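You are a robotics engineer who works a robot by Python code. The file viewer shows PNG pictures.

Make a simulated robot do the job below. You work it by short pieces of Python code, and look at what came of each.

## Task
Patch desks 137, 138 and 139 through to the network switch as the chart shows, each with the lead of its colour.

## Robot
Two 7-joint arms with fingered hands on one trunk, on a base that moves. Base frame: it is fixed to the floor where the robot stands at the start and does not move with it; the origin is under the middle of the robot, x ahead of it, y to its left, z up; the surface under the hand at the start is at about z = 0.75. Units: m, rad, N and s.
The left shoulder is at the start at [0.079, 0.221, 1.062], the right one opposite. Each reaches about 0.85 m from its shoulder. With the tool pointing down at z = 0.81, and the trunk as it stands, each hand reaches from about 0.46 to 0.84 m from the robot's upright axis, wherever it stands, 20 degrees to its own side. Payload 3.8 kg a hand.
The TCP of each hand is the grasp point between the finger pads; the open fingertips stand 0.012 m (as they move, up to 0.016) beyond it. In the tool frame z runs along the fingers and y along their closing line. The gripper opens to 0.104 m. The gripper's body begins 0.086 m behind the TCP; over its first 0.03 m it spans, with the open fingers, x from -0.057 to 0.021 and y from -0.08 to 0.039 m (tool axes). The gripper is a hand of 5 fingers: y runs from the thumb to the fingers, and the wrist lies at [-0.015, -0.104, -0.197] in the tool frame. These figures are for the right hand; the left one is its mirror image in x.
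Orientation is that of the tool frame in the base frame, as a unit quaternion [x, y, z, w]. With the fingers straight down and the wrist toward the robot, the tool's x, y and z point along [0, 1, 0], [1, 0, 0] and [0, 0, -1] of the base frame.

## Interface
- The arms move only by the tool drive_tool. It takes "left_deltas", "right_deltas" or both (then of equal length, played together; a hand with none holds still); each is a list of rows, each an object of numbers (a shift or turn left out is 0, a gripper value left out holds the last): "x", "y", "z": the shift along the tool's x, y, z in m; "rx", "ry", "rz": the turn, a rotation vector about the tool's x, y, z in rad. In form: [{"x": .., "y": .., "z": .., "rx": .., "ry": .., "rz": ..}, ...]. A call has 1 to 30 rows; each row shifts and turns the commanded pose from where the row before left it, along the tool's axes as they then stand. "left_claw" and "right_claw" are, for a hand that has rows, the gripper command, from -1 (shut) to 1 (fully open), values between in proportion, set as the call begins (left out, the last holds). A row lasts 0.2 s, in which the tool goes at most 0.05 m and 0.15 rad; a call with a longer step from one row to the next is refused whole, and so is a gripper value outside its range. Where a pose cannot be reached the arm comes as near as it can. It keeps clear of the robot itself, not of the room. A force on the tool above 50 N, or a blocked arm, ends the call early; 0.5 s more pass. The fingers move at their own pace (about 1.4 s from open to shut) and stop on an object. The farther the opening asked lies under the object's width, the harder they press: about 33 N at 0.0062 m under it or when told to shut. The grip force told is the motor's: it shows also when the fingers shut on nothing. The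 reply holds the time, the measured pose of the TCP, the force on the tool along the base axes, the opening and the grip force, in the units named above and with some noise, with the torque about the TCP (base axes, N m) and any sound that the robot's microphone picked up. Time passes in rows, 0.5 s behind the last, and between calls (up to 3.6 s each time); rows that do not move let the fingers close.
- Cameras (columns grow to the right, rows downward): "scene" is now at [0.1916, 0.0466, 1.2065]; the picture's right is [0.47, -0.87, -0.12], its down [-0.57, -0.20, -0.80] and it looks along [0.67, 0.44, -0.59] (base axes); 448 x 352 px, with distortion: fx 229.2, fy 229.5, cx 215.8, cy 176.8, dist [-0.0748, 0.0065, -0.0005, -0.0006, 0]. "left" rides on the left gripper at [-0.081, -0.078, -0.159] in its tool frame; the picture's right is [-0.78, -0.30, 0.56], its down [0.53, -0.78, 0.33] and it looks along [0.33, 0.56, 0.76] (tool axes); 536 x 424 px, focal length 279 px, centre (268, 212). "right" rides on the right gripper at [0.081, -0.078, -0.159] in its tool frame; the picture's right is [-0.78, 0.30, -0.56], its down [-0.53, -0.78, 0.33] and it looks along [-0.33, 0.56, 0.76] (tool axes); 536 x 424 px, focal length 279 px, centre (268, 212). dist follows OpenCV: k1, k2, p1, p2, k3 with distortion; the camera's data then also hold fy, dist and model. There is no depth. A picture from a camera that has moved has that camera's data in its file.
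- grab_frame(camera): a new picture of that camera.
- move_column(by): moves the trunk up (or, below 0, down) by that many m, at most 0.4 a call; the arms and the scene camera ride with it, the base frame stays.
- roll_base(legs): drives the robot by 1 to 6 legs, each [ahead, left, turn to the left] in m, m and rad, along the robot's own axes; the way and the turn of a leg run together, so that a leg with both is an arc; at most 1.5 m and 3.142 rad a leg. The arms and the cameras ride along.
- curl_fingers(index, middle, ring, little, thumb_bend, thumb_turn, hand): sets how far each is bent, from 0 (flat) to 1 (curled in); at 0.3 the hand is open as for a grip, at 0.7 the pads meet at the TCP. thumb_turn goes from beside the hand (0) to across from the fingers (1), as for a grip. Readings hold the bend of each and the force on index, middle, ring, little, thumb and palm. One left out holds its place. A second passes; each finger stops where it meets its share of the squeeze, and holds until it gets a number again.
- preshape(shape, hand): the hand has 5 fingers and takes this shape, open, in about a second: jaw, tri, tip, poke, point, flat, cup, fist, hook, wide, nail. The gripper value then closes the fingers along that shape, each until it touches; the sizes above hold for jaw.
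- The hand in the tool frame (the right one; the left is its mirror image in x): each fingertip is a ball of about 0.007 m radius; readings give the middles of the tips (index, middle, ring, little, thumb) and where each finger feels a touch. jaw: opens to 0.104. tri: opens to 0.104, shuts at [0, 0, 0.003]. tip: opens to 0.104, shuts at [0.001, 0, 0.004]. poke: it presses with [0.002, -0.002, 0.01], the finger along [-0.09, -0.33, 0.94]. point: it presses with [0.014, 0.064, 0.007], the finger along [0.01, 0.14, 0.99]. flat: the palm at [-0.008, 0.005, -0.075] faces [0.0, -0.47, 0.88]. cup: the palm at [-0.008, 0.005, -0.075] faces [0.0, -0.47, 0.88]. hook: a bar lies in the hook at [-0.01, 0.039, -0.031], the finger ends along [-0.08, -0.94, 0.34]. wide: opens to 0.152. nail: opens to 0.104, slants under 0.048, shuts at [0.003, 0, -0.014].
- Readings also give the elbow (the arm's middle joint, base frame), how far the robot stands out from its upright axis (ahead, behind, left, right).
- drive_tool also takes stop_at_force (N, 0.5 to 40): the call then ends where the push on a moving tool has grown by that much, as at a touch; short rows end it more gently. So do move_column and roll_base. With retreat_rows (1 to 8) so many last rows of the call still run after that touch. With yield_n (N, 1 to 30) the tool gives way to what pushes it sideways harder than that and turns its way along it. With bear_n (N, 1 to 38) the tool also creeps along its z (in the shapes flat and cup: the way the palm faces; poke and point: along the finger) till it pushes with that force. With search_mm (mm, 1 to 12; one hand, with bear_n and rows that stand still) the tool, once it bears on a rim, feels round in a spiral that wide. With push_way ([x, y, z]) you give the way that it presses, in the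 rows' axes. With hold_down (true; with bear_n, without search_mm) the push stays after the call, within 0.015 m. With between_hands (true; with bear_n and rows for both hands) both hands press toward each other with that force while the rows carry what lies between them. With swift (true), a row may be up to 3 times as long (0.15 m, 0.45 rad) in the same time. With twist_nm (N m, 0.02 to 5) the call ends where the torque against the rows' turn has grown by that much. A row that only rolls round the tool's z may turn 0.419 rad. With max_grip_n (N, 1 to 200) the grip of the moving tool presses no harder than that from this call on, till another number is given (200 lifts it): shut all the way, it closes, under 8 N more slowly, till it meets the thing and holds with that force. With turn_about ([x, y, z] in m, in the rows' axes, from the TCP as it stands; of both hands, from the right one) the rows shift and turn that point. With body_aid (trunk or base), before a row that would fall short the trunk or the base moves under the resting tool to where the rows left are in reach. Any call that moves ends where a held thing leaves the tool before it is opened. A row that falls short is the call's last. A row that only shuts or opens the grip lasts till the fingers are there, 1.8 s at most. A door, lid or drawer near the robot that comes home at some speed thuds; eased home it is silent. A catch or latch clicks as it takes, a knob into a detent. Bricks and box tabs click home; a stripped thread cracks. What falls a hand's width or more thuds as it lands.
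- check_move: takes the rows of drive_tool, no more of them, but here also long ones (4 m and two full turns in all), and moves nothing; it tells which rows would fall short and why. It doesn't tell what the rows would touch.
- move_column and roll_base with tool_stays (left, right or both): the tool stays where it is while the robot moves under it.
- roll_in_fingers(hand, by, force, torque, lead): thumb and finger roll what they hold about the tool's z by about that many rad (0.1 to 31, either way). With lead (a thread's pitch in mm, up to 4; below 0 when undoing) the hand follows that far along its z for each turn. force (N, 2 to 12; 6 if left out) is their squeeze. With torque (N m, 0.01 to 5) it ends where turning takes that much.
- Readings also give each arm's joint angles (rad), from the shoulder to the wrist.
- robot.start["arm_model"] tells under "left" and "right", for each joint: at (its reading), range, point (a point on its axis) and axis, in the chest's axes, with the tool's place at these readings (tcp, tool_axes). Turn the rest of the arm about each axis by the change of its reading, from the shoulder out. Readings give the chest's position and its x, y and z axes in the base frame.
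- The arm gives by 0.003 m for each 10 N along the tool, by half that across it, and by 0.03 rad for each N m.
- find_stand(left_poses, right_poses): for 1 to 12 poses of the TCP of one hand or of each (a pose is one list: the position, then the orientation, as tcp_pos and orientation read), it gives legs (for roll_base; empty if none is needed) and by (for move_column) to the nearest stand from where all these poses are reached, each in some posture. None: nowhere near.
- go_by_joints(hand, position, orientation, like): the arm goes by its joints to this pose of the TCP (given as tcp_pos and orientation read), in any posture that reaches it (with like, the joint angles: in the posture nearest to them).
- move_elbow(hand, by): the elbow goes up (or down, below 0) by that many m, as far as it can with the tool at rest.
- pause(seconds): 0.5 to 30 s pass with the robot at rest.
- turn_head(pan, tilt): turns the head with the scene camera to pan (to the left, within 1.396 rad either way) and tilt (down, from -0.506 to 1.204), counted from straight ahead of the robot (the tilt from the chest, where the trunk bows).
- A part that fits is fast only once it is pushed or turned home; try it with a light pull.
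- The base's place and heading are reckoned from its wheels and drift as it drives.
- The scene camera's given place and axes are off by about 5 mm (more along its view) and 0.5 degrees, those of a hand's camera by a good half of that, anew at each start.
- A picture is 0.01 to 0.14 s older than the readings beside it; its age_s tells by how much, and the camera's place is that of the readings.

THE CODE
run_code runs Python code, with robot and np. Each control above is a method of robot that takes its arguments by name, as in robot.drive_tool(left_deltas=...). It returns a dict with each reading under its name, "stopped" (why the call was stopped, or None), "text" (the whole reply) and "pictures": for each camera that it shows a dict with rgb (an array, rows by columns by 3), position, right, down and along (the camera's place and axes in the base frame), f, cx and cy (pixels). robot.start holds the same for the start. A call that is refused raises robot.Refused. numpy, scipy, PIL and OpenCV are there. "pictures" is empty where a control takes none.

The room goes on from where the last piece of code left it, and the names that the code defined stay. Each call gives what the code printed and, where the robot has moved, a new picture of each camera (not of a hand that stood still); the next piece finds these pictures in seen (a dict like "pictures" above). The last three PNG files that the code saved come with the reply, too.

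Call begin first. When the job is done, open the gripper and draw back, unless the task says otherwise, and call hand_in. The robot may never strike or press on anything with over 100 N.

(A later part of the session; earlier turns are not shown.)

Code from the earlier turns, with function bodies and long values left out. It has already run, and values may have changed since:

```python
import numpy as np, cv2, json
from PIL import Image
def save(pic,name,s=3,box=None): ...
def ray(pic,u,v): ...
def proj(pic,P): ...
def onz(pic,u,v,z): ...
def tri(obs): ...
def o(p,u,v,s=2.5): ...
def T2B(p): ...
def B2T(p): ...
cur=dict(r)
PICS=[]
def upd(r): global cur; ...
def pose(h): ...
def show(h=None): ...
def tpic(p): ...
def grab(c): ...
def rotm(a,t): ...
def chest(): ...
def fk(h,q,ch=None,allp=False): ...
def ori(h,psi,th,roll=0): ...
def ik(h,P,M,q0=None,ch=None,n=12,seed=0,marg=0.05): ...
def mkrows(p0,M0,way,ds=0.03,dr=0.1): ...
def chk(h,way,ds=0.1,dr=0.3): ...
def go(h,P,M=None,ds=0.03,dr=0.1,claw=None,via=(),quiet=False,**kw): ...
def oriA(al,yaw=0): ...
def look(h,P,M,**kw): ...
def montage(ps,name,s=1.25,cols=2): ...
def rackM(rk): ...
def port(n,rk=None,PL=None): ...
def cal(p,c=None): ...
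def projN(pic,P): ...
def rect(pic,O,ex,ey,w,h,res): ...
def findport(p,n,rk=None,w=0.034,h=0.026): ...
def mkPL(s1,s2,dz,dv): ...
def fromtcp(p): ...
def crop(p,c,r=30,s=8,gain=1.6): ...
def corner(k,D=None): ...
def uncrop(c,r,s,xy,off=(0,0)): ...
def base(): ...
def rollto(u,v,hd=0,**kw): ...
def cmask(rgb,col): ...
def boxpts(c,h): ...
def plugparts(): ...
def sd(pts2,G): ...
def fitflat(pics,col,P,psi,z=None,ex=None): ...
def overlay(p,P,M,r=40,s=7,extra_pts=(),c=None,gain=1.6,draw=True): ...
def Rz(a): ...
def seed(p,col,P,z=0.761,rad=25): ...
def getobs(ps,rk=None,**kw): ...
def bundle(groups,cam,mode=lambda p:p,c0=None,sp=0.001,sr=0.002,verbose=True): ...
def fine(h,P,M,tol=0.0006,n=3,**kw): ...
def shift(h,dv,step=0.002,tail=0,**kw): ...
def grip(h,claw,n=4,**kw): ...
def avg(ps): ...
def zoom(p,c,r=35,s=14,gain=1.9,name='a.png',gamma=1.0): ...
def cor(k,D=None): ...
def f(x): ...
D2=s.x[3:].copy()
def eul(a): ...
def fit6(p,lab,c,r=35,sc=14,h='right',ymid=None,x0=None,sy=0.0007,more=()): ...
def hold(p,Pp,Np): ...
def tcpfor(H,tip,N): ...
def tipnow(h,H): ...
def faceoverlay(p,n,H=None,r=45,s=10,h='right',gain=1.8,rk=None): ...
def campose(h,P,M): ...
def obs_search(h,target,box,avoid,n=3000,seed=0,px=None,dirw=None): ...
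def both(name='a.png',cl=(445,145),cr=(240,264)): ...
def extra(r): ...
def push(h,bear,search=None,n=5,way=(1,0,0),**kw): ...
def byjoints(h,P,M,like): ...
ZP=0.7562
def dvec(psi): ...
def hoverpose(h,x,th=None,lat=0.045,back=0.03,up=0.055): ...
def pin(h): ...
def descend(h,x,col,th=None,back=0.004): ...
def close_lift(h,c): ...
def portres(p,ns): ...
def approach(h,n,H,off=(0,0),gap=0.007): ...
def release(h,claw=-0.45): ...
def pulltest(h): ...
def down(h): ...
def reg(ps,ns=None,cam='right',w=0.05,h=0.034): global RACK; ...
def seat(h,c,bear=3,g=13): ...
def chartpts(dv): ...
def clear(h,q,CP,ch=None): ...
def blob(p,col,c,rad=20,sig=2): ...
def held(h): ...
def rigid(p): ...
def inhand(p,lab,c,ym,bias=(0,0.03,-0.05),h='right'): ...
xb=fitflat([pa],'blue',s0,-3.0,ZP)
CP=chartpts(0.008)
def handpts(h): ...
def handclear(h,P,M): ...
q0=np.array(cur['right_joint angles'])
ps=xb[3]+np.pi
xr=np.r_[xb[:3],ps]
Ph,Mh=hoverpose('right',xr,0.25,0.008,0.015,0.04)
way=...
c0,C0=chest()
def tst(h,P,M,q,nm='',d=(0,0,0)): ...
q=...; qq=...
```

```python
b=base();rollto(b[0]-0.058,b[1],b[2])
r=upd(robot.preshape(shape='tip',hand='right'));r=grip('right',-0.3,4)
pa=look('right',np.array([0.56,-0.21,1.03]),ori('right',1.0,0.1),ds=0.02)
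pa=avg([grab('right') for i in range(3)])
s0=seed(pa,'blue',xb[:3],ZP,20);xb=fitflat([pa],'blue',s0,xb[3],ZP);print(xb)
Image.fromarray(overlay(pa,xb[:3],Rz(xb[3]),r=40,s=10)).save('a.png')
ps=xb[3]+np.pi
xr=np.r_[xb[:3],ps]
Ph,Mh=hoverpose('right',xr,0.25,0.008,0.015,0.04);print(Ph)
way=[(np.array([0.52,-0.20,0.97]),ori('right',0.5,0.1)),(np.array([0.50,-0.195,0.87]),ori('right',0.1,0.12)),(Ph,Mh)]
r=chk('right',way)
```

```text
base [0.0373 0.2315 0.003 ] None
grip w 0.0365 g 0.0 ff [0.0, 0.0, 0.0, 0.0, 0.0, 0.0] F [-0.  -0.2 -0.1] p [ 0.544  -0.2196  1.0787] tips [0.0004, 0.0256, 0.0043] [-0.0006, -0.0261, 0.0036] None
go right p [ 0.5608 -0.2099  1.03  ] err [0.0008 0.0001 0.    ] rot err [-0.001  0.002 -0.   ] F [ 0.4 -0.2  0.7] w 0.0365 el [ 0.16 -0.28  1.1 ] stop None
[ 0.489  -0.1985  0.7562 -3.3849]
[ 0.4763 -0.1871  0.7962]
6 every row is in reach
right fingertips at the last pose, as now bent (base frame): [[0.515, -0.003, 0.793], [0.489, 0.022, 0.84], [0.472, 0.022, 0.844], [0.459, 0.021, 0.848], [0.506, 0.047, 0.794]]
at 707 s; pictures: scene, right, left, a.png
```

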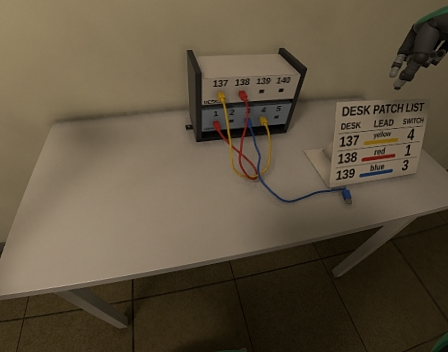

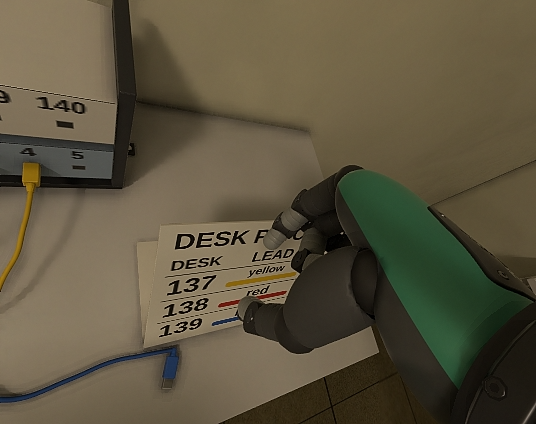

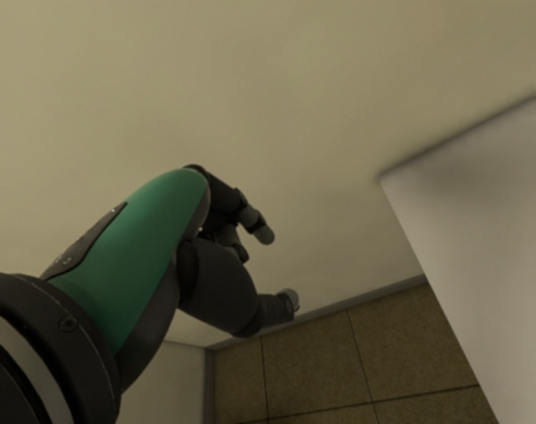

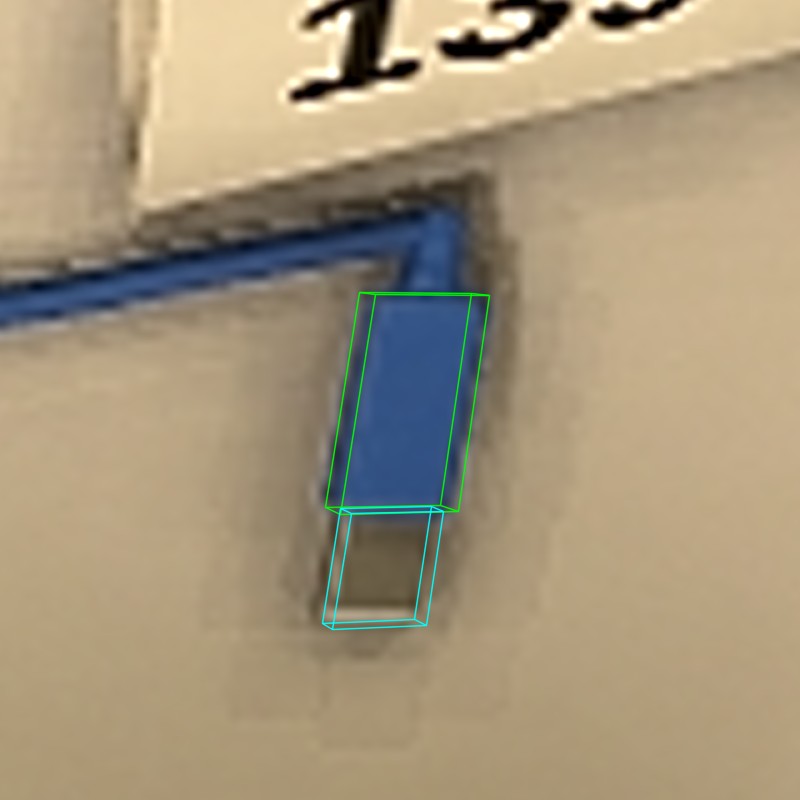

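```python
pb=look('right',Ph,Mh,via=way[:2],ds=0.015)
pb=avg([grab('right') for i in range(3)])
s0=seed(pb,'blue',xb[:3],ZP,20);xb2=fitflat([pb],'blue',s0,xb[3],ZP);print(xb2)
cc=projN(cal(pb),xb2[:3]);print(cc)
montage([crop(pb,cc,40,8,2.0)[0],overlay(pb,xb2[:3],Rz(xb2[3]),r=40,s=8,gain=2.0)],'a.png',1,2)
```

```text
go right p [ 0.475  -0.1858  0.7956] err [-0.0013  0.0013 -0.0006] rot err [0.    0.    0.002] F [0.7 0.6 0.6] w 0.0365 el [ 0.19 -0.27  1.07] stop None
[ 0.4919 -0.1974  0.7562 -3.4013]
[227.902  266.7658]
at 712 s; pictures: scene, right, a.png
```

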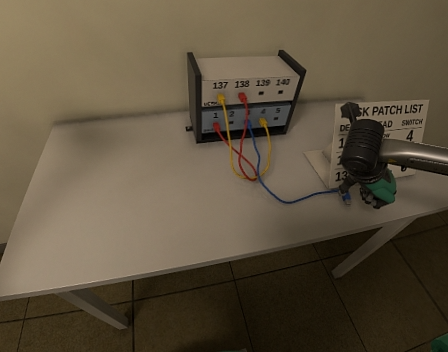

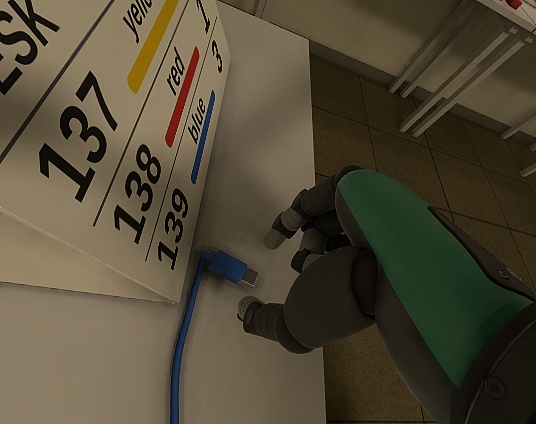

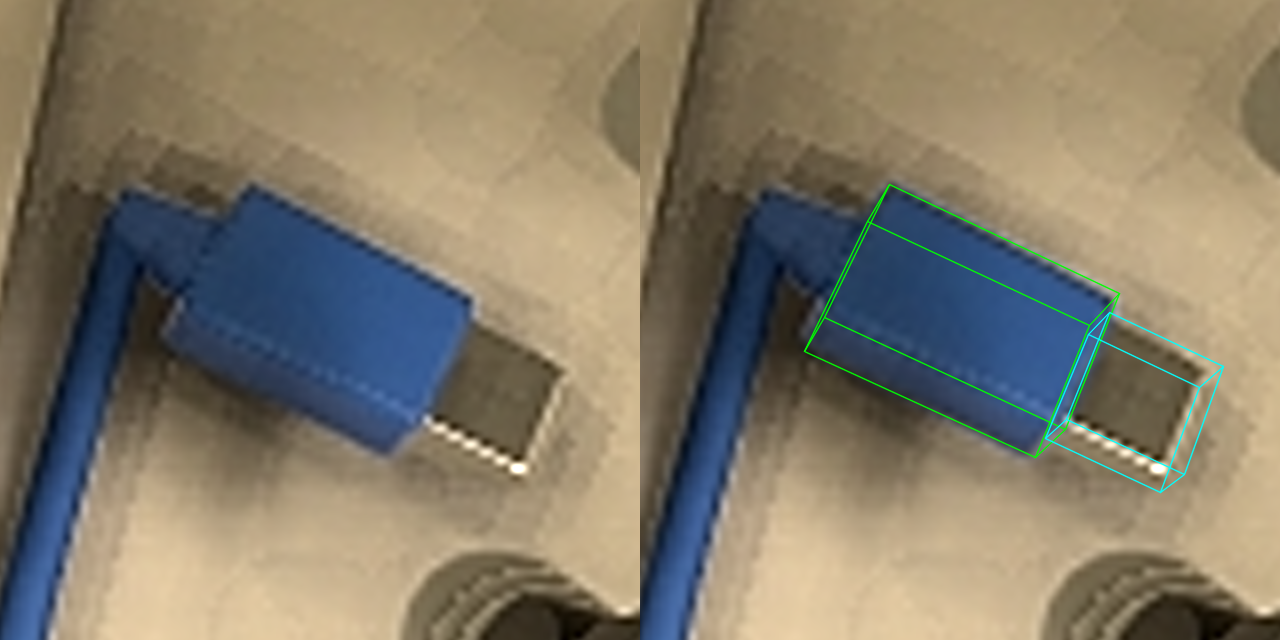

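```python
print(len(PICS))
L=[(p['id'],p['cam'],p['tcp'][0].round(3)) for p in PICS if p['cam']!='scene' and 0.78<p['tcp'][0][2]<0.81]
for l in L: print(l)
zoom(pb,cc,r=35,s=14)
```

```text
252
(14, 'right', array([ 0.621, -0.1  ,  0.808]))
(28, 'right', array([0.582, 0.275, 0.792]))
(32, 'right', array([0.566, 0.248, 0.79 ]))
(92, 'left', array([ 0.611, -0.085,  0.793]))
(93, 'left', array([ 0.611, -0.085,  0.793]))
(94, 'left', array([ 0.611, -0.085,  0.793]))
(106, 'left', array([ 0.519, -0.038,  0.796]))
(110, 'left', array([ 0.52 , -0.055,  0.795]))
(148, 'right', array([ 0.765, -0.404,  0.797]))
(198, 'right', array([0.603, 0.27 , 0.796]))
(248, 'right', array([ 0.475, -0.186,  0.795]))
(249, 'right', array([ 0.475, -0.186,  0.795]))
(250, 'right', array([ 0.475, -0.186,  0.795]))
(251, 'right', array([ 0.475, -0.186,  0.795]))
at 712 s; pictures: a.png
```

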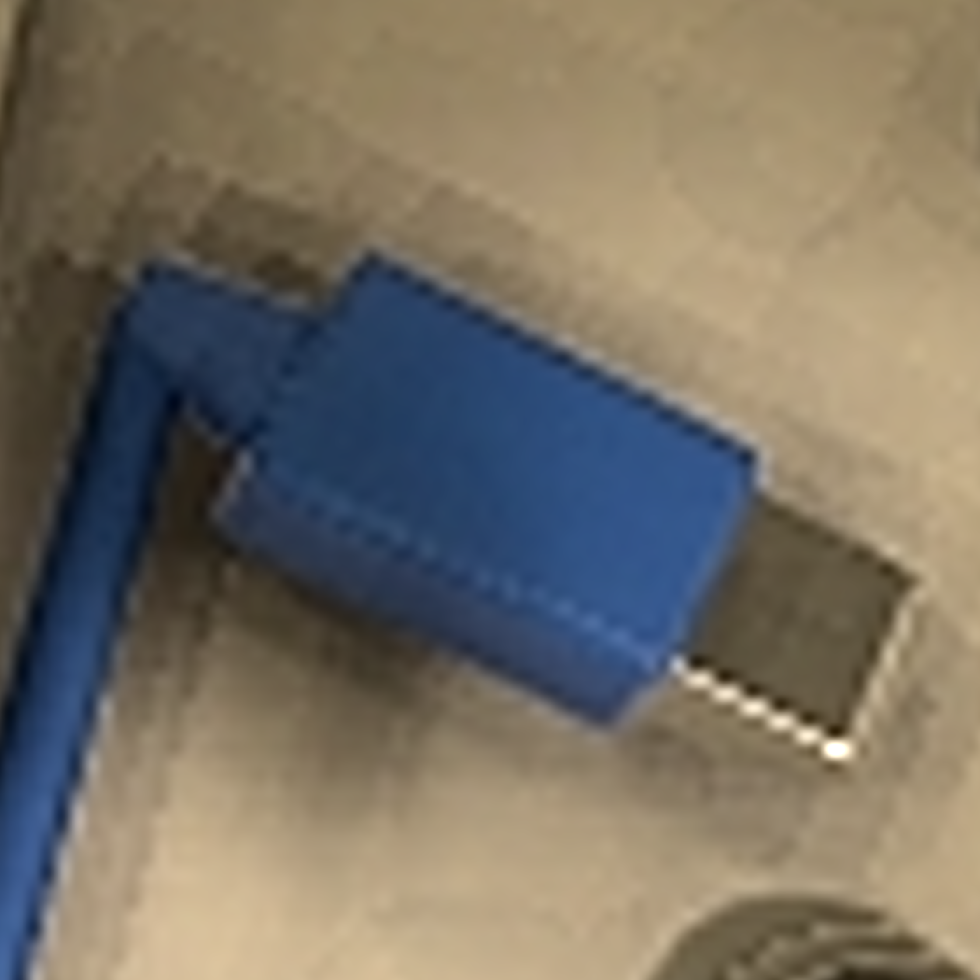

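```python
ims=[crop(PICS[i],c,45,5,2.0)[0] for i,c in[(28,(228,266)),(32,(228,266)),(148,(228,266)),(198,(228,266)),(106,(308,266)),(250,(228,266))]]
montage(ims,'a.png',1,3)
print(D2)
```

```text
[0.0254 0.0151 0.011  0.0129 0.0118 0.0076 0.0013 0.0009]
at 712 s; pictures: a.png
```

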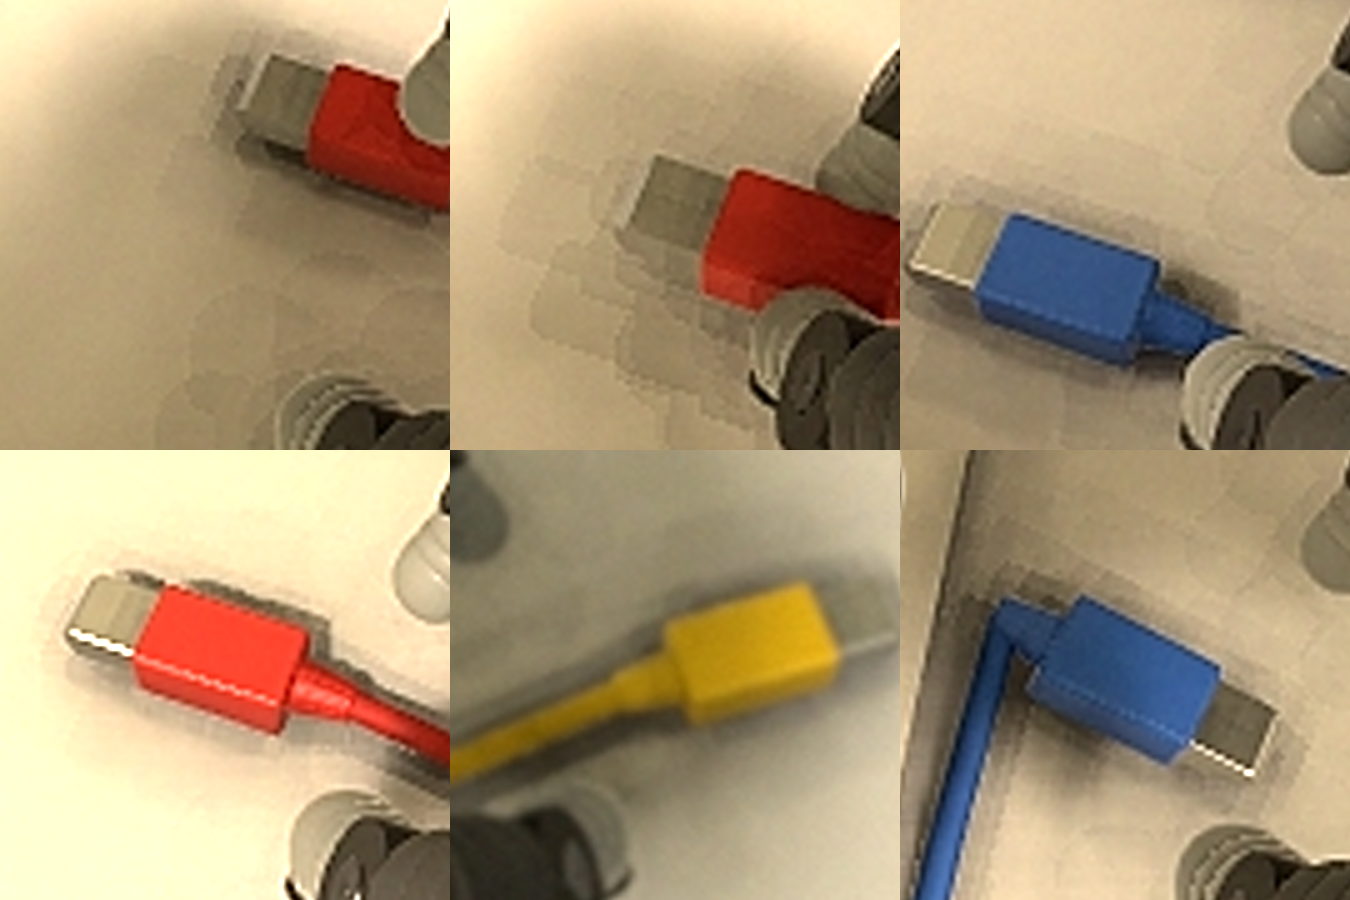

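```python
def descendR(h,x,col,th,fwd=0.002):
    d,l=dvec(x[3]);M=ori(h,x[3]+np.pi,th);G=x[:3]+fwd*d-M@pin(h);G[2]=0.7625
    go(h,G+[0,0,0.018],M,via=[(G+[0,0,0.03],M)],ds=0.008,stop_at_force=4)
    fine(h,G+[0,0,0.016],M,n=2)
    shift(h,[0,0,-0.011],0.002,stop_at_force=2.5)
    p=grab(h);y=fitflat([p],col,x[:3],x[3],ZP);print('refit',y)
    d,l=dvec(y[3]);M=ori(h,y[3]+np.pi,th);G=y[:3]+fwd*d-M@pin(h);G[2]=pose(h)[0][2]
    fine(h,G,M,n=2,tol=0.0008)
    r=shift(h,[0,0,-0.010],0.0007,stop_at_force=2.5);print(r.get(h+'_touch'))
    p=grab(h);y=fitflat([p],col,y[:3],y[3],ZP);P,M=pose(h)
    print('refit',y,'pinch in plug frame',(Rz(y[3]).T@(P+M@pin(h)-y[:3])*1000).round(1))
    return p,y
r=grip('right',-0.42,3)
pc,xb3=descendR('right',xb2,'blue',0.3)
zoom(pc,(252,272),r=45,s=10)
```

```text
grip w 0.0297 g 0.0 ff [0.1, 0.0, 0.0, 0.0, 0.0, 0.1] F [ 0.1 -0.1  0. ] p [ 0.4748 -0.1857  0.7955] tips [0.0008, 0.0223, 0.004] [-0.0004, -0.0228, 0.0029] None
go right p [ 0.4889 -0.1968  0.7813] err [0.0007 0.0001 0.0008] rot err [ 0.003 -0.001 -0.005] F [-0.4 -0.1  0.1] w 0.0295 el [ 0.2  -0.27  1.07] stop None
fine [ 0.4896 -0.1956  0.7775] err [ 1.4  1.3 -1. ] rot [-0.004  0.001  0.006] F [0.  0.3 0.6]
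shift [ 0.4876 -0.1962  0.7671] moved [ -2.   -0.6 -10.4] F [ 0.3 -0.6  0.4] w 0.0295 ff [0.0, 0.0, 0.0, 0.0, 0.1, 0.0] stop None
refit [ 0.491  -0.1969  0.7562 -3.4008]
fine [ 0.4876 -0.1962  0.7671] err [0.3 0.1 0. ] rot [-0.004  0.001  0.003] F [ 0.3 -0.6  0.4]
shift [ 0.4885 -0.195   0.7614] moved [ 1.   1.2 -5.7] F [-0.3 -0.2  0.4] w 0.0304 ff [0.0, 0.0, 0.1, 0.1, 1.0, 0.1] stop stopped in row 11 (right hand): the force on the tool changed by as much as was asked; the commanded pose now lies on the row's line, as far along as the tool got
[None, None, None, None, [-0.0066, -0.0255, 0.0108]]
refit [ 0.4922 -0.1977  0.7562 -3.4064] pinch in plug frame [ 2.6 -2.1  2.1]
at 720 s; pictures: scene, right, a.png
```

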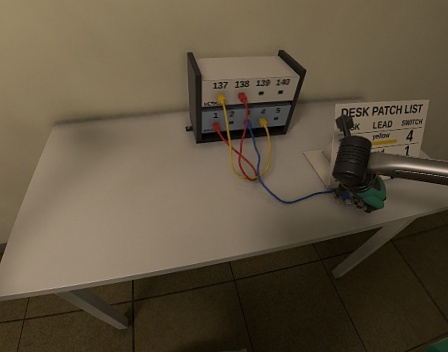

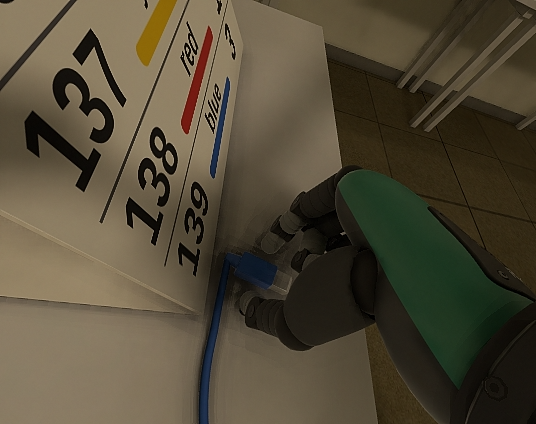

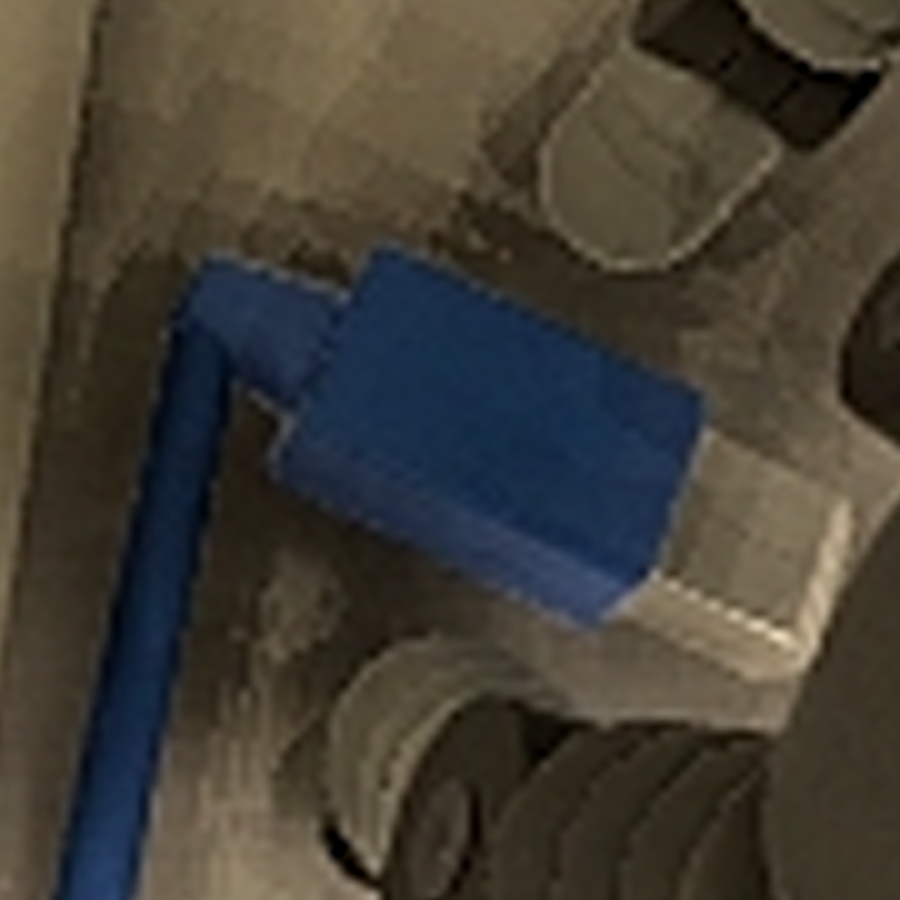

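```python
pt,pl=seat('right',(252,272));print(held('right'))
```

```text
bear [ 0.4881 -0.1954  0.7612] [0.1 0.2 2.3] [0.0, 0.1, 0.0, 0.1, 3.2, 0.0] [None, None, None, None, [-0.005, -0.025, 0.0106]]
grip w 0.0094 g 6.3 ff [6.3, 0.0, 0.0, 0.1, 7.8, 0.1] F [0.2 0.3 3. ] p [ 0.4881 -0.1953  0.7611] tips [0.0007, 0.0115, 0.0038] [0.0008, -0.0154, 0.0028] None
[[0.0014, 0.0058, 0.0053], None, None, None, [-0.0007, -0.0114, 0.0048]]
grip w 0.0074 g 9.6 ff [9.6, 0.0, 0.0, 0.1, 11.9, 0.0] F [-0.   0.5  2.8] p [ 0.4881 -0.1953  0.7612] tips [0.001, 0.0101, 0.0035] [0.0008, -0.0154, 0.0028] None
[[0.0019, 0.0062, 0.004], None, None, None, [0.0008, -0.0107, 0.0049]]
shift [ 0.4863 -0.197   0.7759] moved [-1.8 -1.7 14.7] F [ 0.2 -0.4  0. ] w 0.0083 ff [5.6, 0.0, 0.1, 0.0, 5.7, 0.0] stop None
[[0.0007, 0.0063, 0.0041], None, None, None, [0.0009, -0.0092, 0.003]]
True
at 727 s; pictures: scene, right, a.png
```

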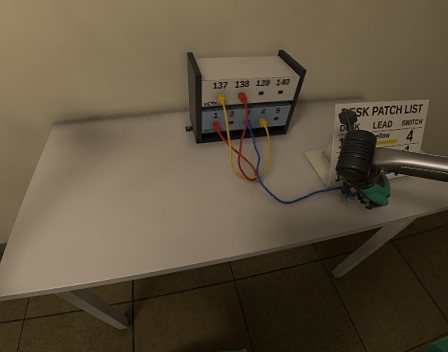

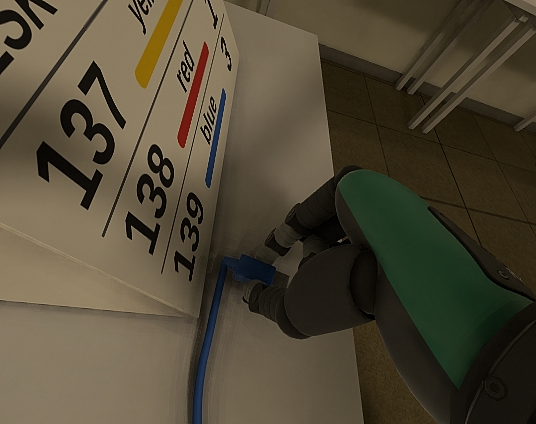

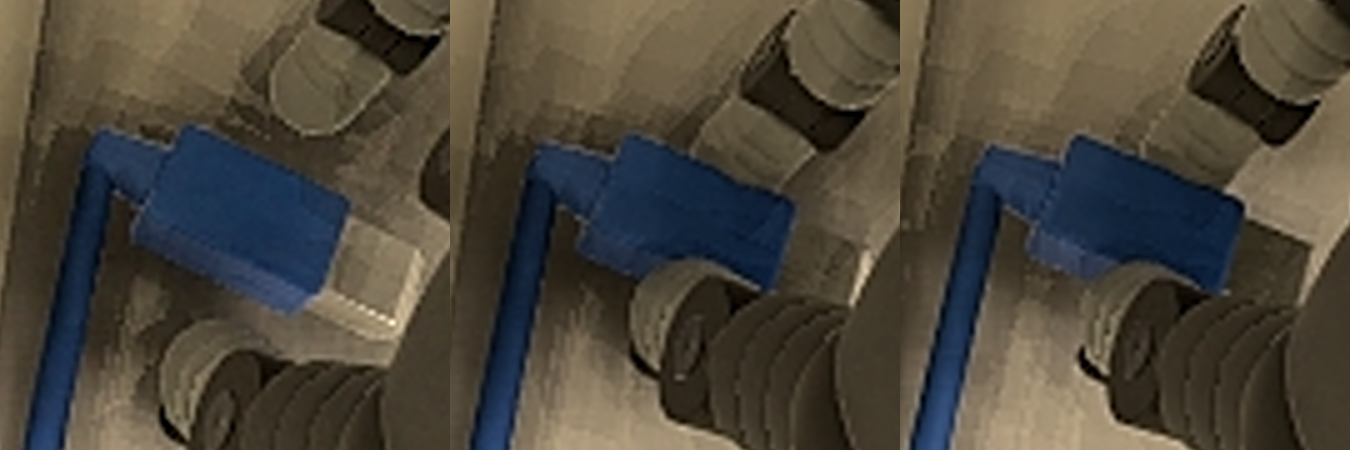

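```python
way=[(np.array(P),ori('right',psi,0.3)) for P,psi in[([0.478,-0.185,0.778],0.15),([0.475,-0.16,0.778],0.65),([0.475,-0.13,0.778],1.15),([0.48,-0.085,0.778],1.6)]]
r=chk('right',way)
if 'every row' in r['text']:
    ims=[]
    for P,M in way:
        r=go('right',P,M,ds=0.004,dr=0.05);print(held('right'),cur['right_finger forces'],cur['right_joint angles'])
        ims.append(grab('right'))
        if r['stopped'] or not held('right'):break
    montage(ims,'a.png',1.0,2)
```

```text
8 every row is in reach
right fingertips at the last pose, as now bent (base frame): [[0.483, 0.123, 0.775], [0.482, 0.092, 0.832], [0.489, 0.076, 0.833], [0.494, 0.064, 0.834], [0.46, 0.112, 0.776]]
go right p [ 0.4792 -0.1846  0.7792] err [0.0012 0.0004 0.0012] rot err [-0.     0.003 -0.006] F [0.3 0.3 0.5] w 0.0098 el [ 0.14 -0.28  1.06] stop None
True [6.0, 0.0, 0.1, 0.0, 5.9, 0.0] [2.033, 1.583, -2.155, 2.278, -2.496, 1.503, -0.764]
go right p [ 0.4743 -0.161   0.7783] err [-0.0007 -0.001   0.0003] rot err [-0.004 -0.003  0.002] F [-0.7  0.2  0.4] w 0.0097 el [ 0.08 -0.28  1.05] stop None
True [5.5, 0.0, 0.1, 0.0, 5.5, 0.1] [1.957, 1.803, -2.091, 2.361, -2.588, 1.121, -1.265]
go right p [ 0.4741 -0.1273  0.7762] err [-0.0009  0.0027 -0.0018] rot err [ 0.006 -0.001  0.005] F [ 0.5  0.1 -0.6] w 0.0097 el [ 0.06 -0.28  1.05] stop None
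True [5.5, 0.1, 0.0, 0.0, 5.5, 0.0] [1.881, 1.871, -2.002, 2.313, -2.33, 0.75, -1.874]
go right p [ 0.4806 -0.0872  0.7791] err [ 0.0006 -0.0022  0.0011] rot err [-0.003 -0.004 -0.005] F [ 0.  -0.4 -0.3] w 0.0097 el [ 0.08 -0.28  1.06] stop None
True [5.6, 0.0, 0.0, 0.0, 5.5, 0.0] [1.799, 1.768, -1.899, 2.217, -1.878, 0.6, -2.525]
at 736 s; pictures: scene, right, a.png
```

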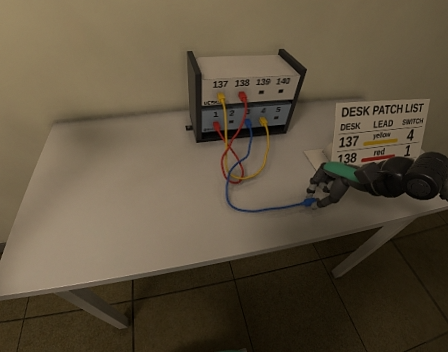

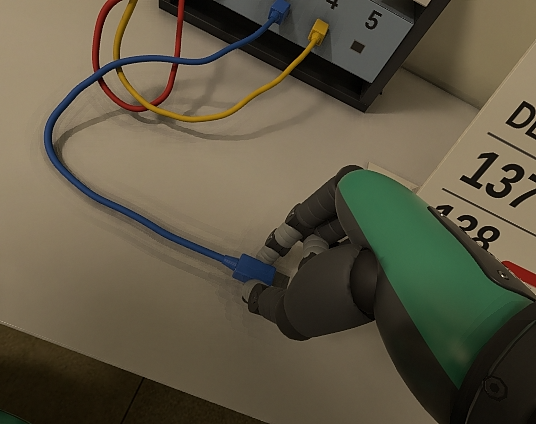

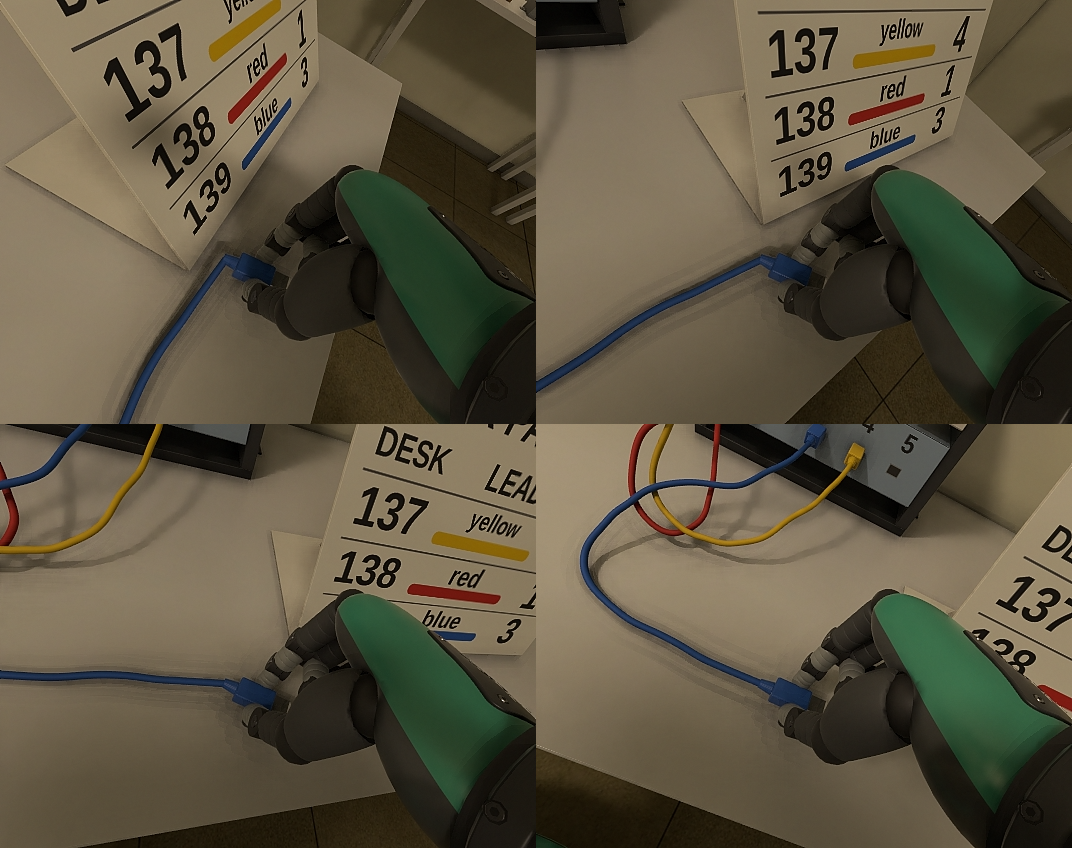

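```python
P=np.array([0.475,-0.05,0.776]);M=ori('right',1.78,0.3)
r=chk('right',[(P,M)])
if 'every row' in r['text']:
    r=go('right',P,M,ds=0.004,dr=0.03);print(held('right'),cur['right_joint angles'])
    r=shift('right',[0,0,-0.018],0.001,stop_at_force=2)
    pd=grab('right');zoom(pd,(252,272),r=45,s=10)
```

```text
1 every row is in reach
right fingertips at the last pose, as now bent (base frame): [[0.462, 0.154, 0.772], [0.468, 0.124, 0.829], [0.477, 0.109, 0.83], [0.484, 0.098, 0.831], [0.442, 0.139, 0.773]]
go right p [ 0.4758 -0.0489  0.7758] err [ 0.0008  0.0011 -0.0002] rot err [ 0.003  0.003 -0.001] F [ 0.3 -0.  -0.5] w 0.0093 el [ 0.11 -0.28  1.06] stop None
True [1.772, 1.696, -1.883, 2.215, -1.74, 0.59, -2.724]
shift [ 0.4758 -0.0502  0.7614] moved [  0.1  -1.3 -14.4] F [-0.5 -1.3  0.7] w 0.0084 ff [5.7, 0.0, 0.1, 0.0, 7.0, 0.1] stop stopped in row 16 (right hand): the force on the tool changed by as much as was asked; the commanded pose now lies on the row's line, as far along as the tool got
at 743 s; pictures: scene, right, a.png
```

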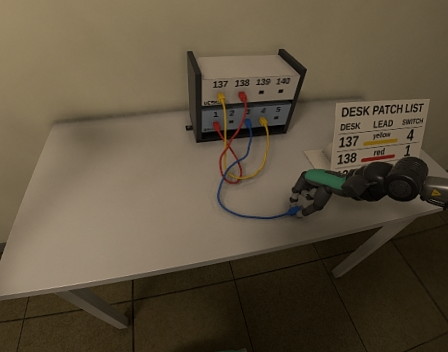

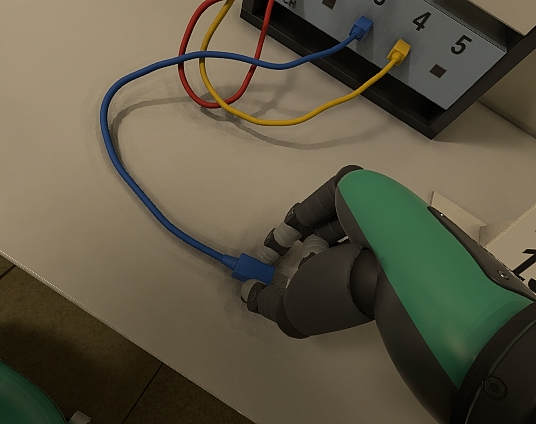

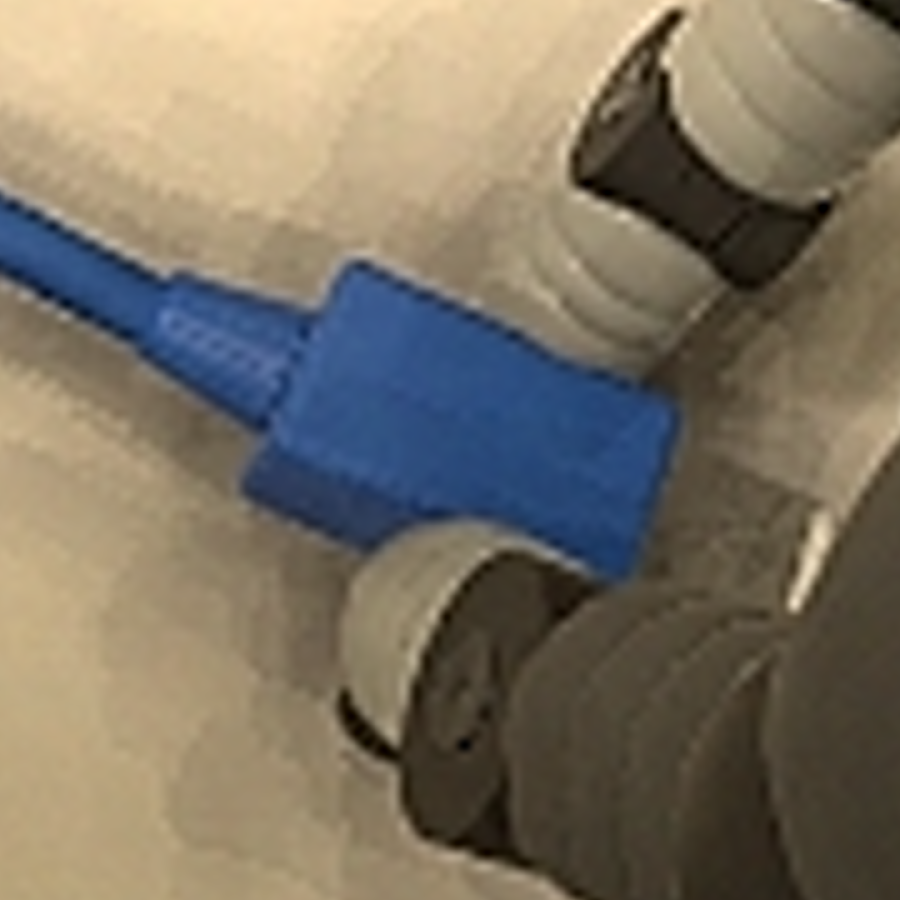

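```python
r=grip('right',-0.4,4)
r=shift('right',[0,0,0.04],0.005,tail=2)
pe=avg([grab('right') for i in range(3)])
s0=seed(pe,'blue',np.array([0.476,-0.048,ZP]),ZP,20);xb4=fitflat([pe],'blue',s0,-1.35,ZP);print(xb4)
cc=projN(cal(pe),xb4[:3])
montage([crop(pe,cc,40,8,2.0)[0],overlay(pe,xb4[:3],Rz(xb4[3]),r=40,s=8,gain=2.0)],'a.png',1,2)
c0,C0=chest()
for th in(0.07,):
    Ph,Mh=hoverpose('right',xb4,th,0.008,0.035,0.04)
    qq=np.array([1.85,0.95,-1.92,1.65,-1.25,1.81,0.63])
    tst('right',Ph,Mh,qq,'hover');tst('right',xb4[:3]+[0,0.007,0.006],Mh,qq,'pick')
```

```text
grip w 0.034 g 0.1 ff [0.0, 0.0, 0.1, 0.1, 0.1, 0.1] F [0.1 0.1 0.8] p [ 0.4754 -0.05    0.7614] tips [-0.0006, 0.0232, 0.0042] [0.0007, -0.0225, 0.0028] None
shift [ 0.4753 -0.0498  0.8037] moved [-0.1  0.3 42.3] F [ 0.3 -0.3 -0. ] w 0.0334 ff [0.0, 0.0, 0.1, 0.0, 0.0, 0.1] stop None
[ 0.4863 -0.0507  0.7562 -1.6057]
hover [ 1.87  0.79 -1.87  1.52 -1.12  1.84  0.77] [0.146, 0.13, 0.07] [ 0.34 -0.18  1.07] hand 0.128
pick [ 1.82  0.85 -1.9   1.52 -1.18  1.79  0.71] [0.121, 0.098, 0.044] [ 0.33 -0.19  1.06] hand 0.101
at 747 s; pictures: scene, right, a.png
```

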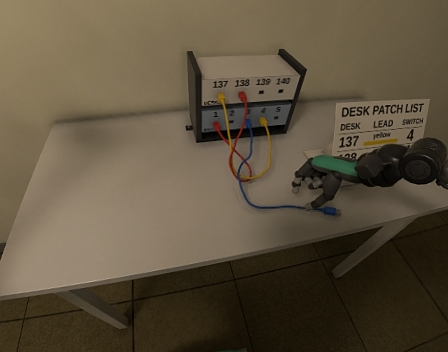

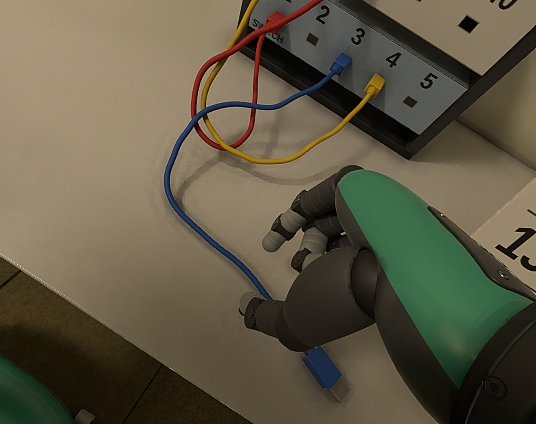

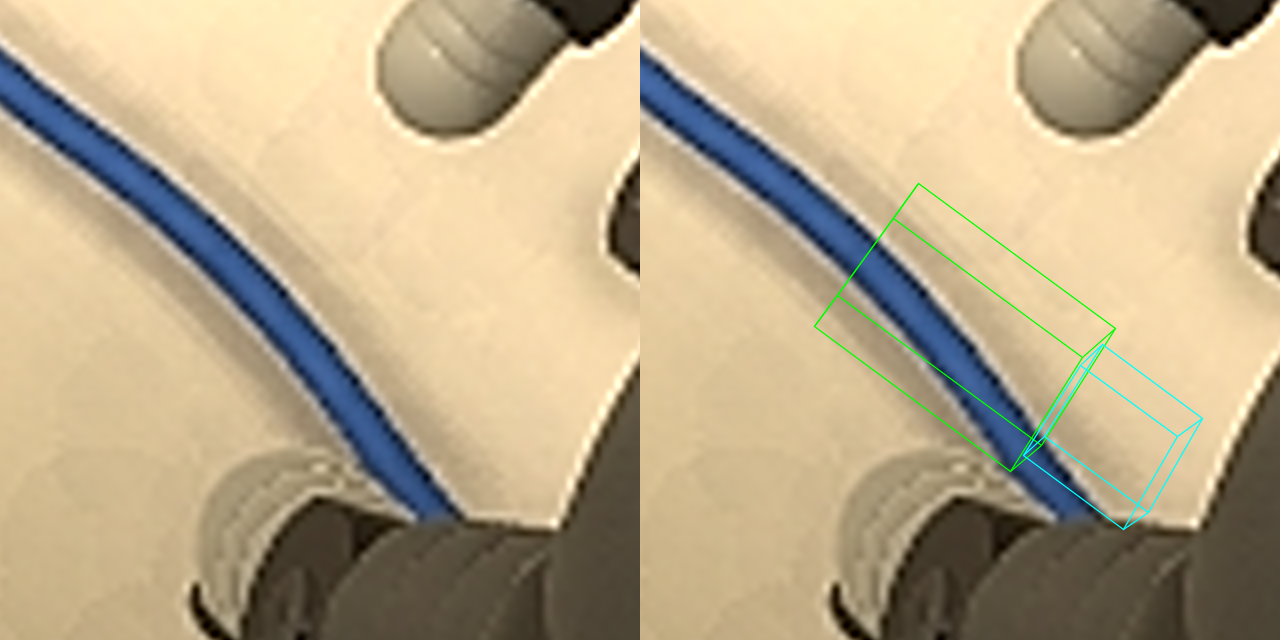

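```python
upd(robot.pause(seconds=1.5))
pe=avg([grab('right') for i in range(3)])
s0=onz(cal(pe),322,368,ZP);print(s0)
xb4=fitflat([pe],'blue',s0,-1.9,ZP);print(xb4)
cc=projN(cal(pe),xb4[:3])
montage([crop(pe,cc,40,8,2.0)[0],overlay(pe,xb4[:3],Rz(xb4[3]),r=40,s=8,gain=2.0)],'a.png',1,2)
print('edge',onz(cal(pe),100,323,0.7505),onz(cal(pe),240,416,0.7505))
for th in(0.07,):
    Ph,Mh=hoverpose('right',xb4,th,0.008,0.035,0.04)
    qq=np.array([1.85,0.95,-1.92,1.65,-1.25,1.81,0.63])
    tst('right',Ph,Mh,qq,'hover');tst('right',xb4[:3]+[0,0.007,0.006],Mh,qq,'pick')
```

```text
[ 0.4553 -0.1315  0.7562]
[ 0.4558 -0.1308  0.7562 -1.8922]
edge [0.3976 0.0211 0.7505] [ 0.4    -0.0925  0.7505]
hover [ 1.89  1.05 -1.89  1.53 -1.1   1.82  0.82] [0.064, 0.034, 0.072] [ 0.29 -0.23  1.07] hand 0.033
pick [ 1.84  1.11 -1.92  1.56 -1.16  1.77  0.76] [0.046, 0.016, 0.072] [ 0.27 -0.24  1.06] hand 0.024
at 748 s; pictures: scene, a.png
```

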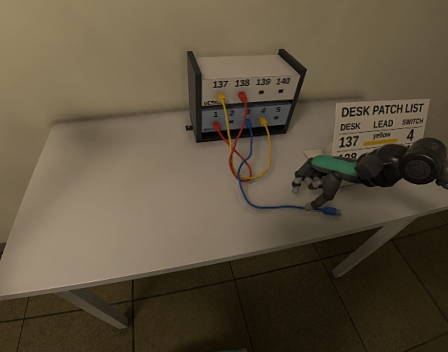

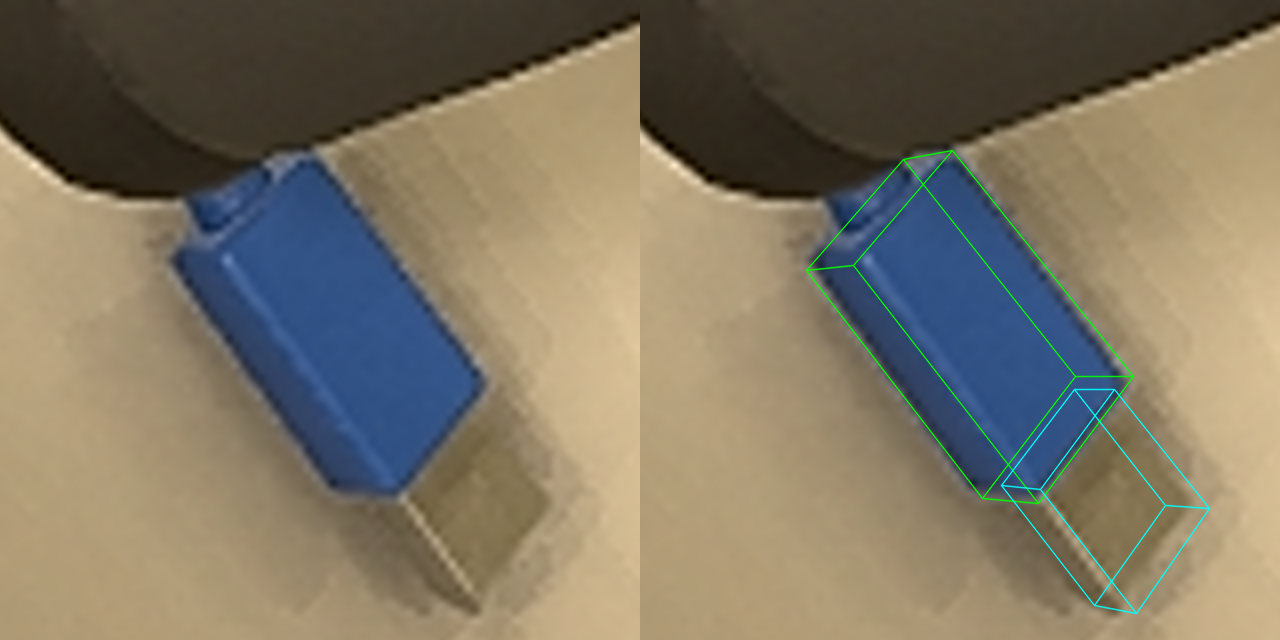

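```python
p,m=pose('right')
way=[(p+[0,0,0.08],m),(np.array([0.50,-0.10,1.0]),ori('right',1.5,0.15)),(np.array([0.55,-0.24,1.10]),ori('right',1.2,0.1))]
r=chk('right',way)
if 'every row' in r['text']:
    go('right',*way[-1],via=way[:-1],ds=0.02)
show('left');print(base())
for k in cur:
    if 'stand' in k or 'robot' in k: print(k,cur[k])
c0,C0=chest();b=base()
ql=np.array(cur['left_joint angles'])
for bu,bv in[(0.05,-0.10),(0.07,-0.12),(0.09,-0.14)]:
    d=(bu-b[0],bv-b[1],0);print(bu,bv)
    Ph,Mh=hoverpose('left',xb4,0.07,0.008,0.035,0.04)
    q=tst('left',Ph,Mh,np.array([1.9,1.7,-2.0,2.2,-2.2,1.0,-2.0]),'hover',d)
    q=tst('left',xb4[:3]+[0,0.007,0.006],Mh,q,'pick',d)
    q=tst('left',[0.53,-0.06,0.85],ori('left',-1.0,0.07),q,'mid',d)
    q=tst('left',[0.66,-0.027,0.91],ori('left',0,0.05),np.array([2.159, 0.278, -2.093, 1.084, -1.583, 1.824, -0.831]),'pre',d)
    q=tst('left',[0.732,-0.027,0.909],ori('left',0,0.03),q,'ins',d)
```

```text
5 every row is in reach
right fingertips at the last pose, as now bent (base frame): [[0.623, 0.004, 1.095], [0.598, -0.01, 1.145], [0.595, -0.028, 1.152], [0.594, -0.039, 1.157], [0.577, 0.002, 1.096]]
go right p [ 0.5501 -0.2401  1.0985] err [ 0.0001 -0.0001 -0.0015] rot err [-0.002  0.003  0.005] F [ 0.   0.  -0.2] w 0.0334 el [ 0.18 -0.27  1.1 ] stop None
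left p [0.588  0.6513 1.1285] x [-0.155  0.988 -0.003] z [ 0.148  0.021 -0.989] F [ 0.7 -0.6  0.6] w 0.0356 g 0.0 ff [0.1, 0.0, 0.0, 0.0, 0.0, 0.0]
   q [1.653, 1.213, -0.641, 1.682, -1.957, 1.651, -2.721] elbow [0.231 0.723 1.077]
   stopped: None t 755.0
[0.0372 0.2315 0.003 ]
robot x, y, heading [-0.0593, 0.2269, 0.418]
stands out [0.598, 0.385, 0.559, 0.565]
0.05 -0.1
hover [ 1.78  0.69 -1.83  2.33 -2.43  1.23 -1.61] [0.255, 0.225, 0.228] [0.37 0.29 1.06] hand 0.065
pick [ 1.7   0.57 -1.86  2.24 -2.53  1.24 -1.54] [0.23, 0.2, 0.213] [0.39 0.26 1.04] hand 0.04
mid [ 1.83  0.49 -1.67  2.06 -2.17  1.78 -1.01] [0.21, 0.18, 0.128] [0.4  0.23 1.07] hand 0.092
pre [ 2.12  0.02 -2.01  1.02 -1.52  1.87 -0.7 ] [0.143, 0.113, 0.166] [0.41 0.1  1.15] hand 0.064
ins none
0.07 -0.12
hover [ 1.77  0.78 -1.85  2.43 -2.47  1.24 -1.6 ] [0.255, 0.225, 0.228] [0.37 0.29 1.06] hand 0.065
pick [ 1.69  0.64 -1.88  2.34 -2.57  1.26 -1.52] [0.23, 0.2, 0.213] [0.39 0.26 1.03] hand 0.04
mid [ 1.84  0.57 -1.68  2.17 -2.17  1.79 -0.98] [0.21, 0.18, 0.128] [0.41 0.23 1.08] hand 0.092
pre [ 2.16  0.13 -2.01  1.21 -1.51  1.86 -0.62] [0.143, 0.113, 0.166] [0.42 0.12 1.16] hand 0.064
ins [ 2.02 -0.14 -2.06  0.55 -1.57  1.83 -1.  ] [0.157, 0.134, 0.217] [0.43 0.04 1.12] hand 0.079
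0.09 -0.14
hover none
pick [ 1.65  0.73 -1.88  2.43 -2.62  1.29 -1.53] [0.23, 0.2, 0.213] [0.4  0.26 1.03] hand 0.04
mid [ 1.81  0.65 -1.66  2.28 -2.19  1.83 -0.98] [0.21, 0.18, 0.128] [0.42 0.24 1.07] hand 0.092
pre [ 2.2   0.23 -2.01  1.38 -1.5   1.86 -0.56] [0.143, 0.113, 0.166] [0.44 0.12 1.17] hand 0.064
ins [ 2.09  0.03 -2.05  0.88 -1.55  1.83 -0.86] [0.161, 0.134, 0.217] [0.45 0.07 1.14] hand 0.079
at 755 s; pictures: scene, right
```

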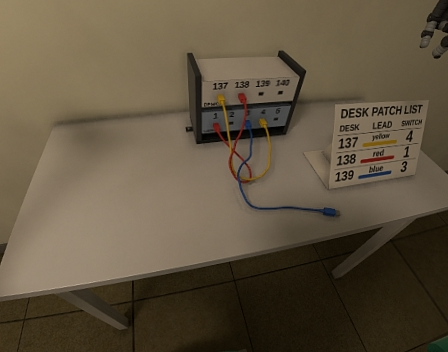

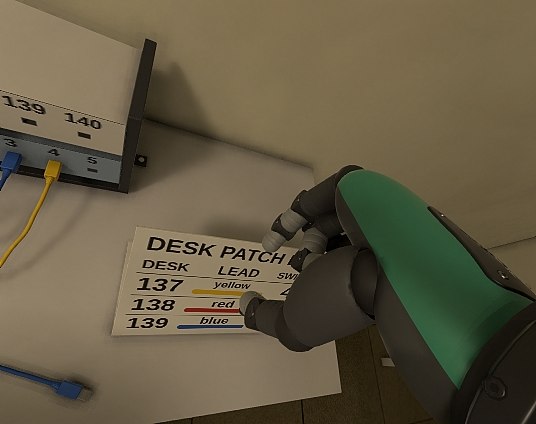

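```python
rollto(0.04,-0.12,0)
r=upd(robot.preshape(shape='tri',hand='left'));r=grip('left',-0.35,4)
r=upd(robot.turn_head(pan=0.1,tilt=0.7))
show('left')
way=[(np.array([0.56,0.10,1.03]),ori('left',-1.4,0.1)),(np.array([0.50,-0.04,0.93]),ori('left',-1.6,0.07))]
r=chk('left',way)
```

```text
base [ 0.04   -0.1221  0.005 ] None
grip w 0.0344 g 0.1 ff [0.0, 0.1, 0.1, 0.1, 0.0, 0.0] F [-0.  -0.1  0. ] p [0.5916 0.2964 1.129 ] tips [-0.0094, 0.0239, 0.0044] [0.0007, -0.0252, 0.0034] None
left p [0.5916 0.2964 1.129 ] x [-0.155  0.988 -0.002] z [ 0.149  0.022 -0.989] F [-0.4 -0.4 -0.4] w 0.0342 g 0.1 ff [0.1, 0.1, 0.0, 0.0, 0.0, 0.1]
   q [1.646, 1.216, -0.642, 1.684, -1.957, 1.644, -2.719] elbow [0.234 0.365 1.075]
   stopped: None t 762.3
5 every row is in reach
left fingertips at the last pose, as now bent (base frame): [[0.499, 0.165, 0.927], [0.492, 0.182, 0.926], [0.456, 0.189, 0.984], [0.451, 0.199, 0.989], [0.45, 0.155, 0.928]]
at 762 s; pictures: scene, right, left
```

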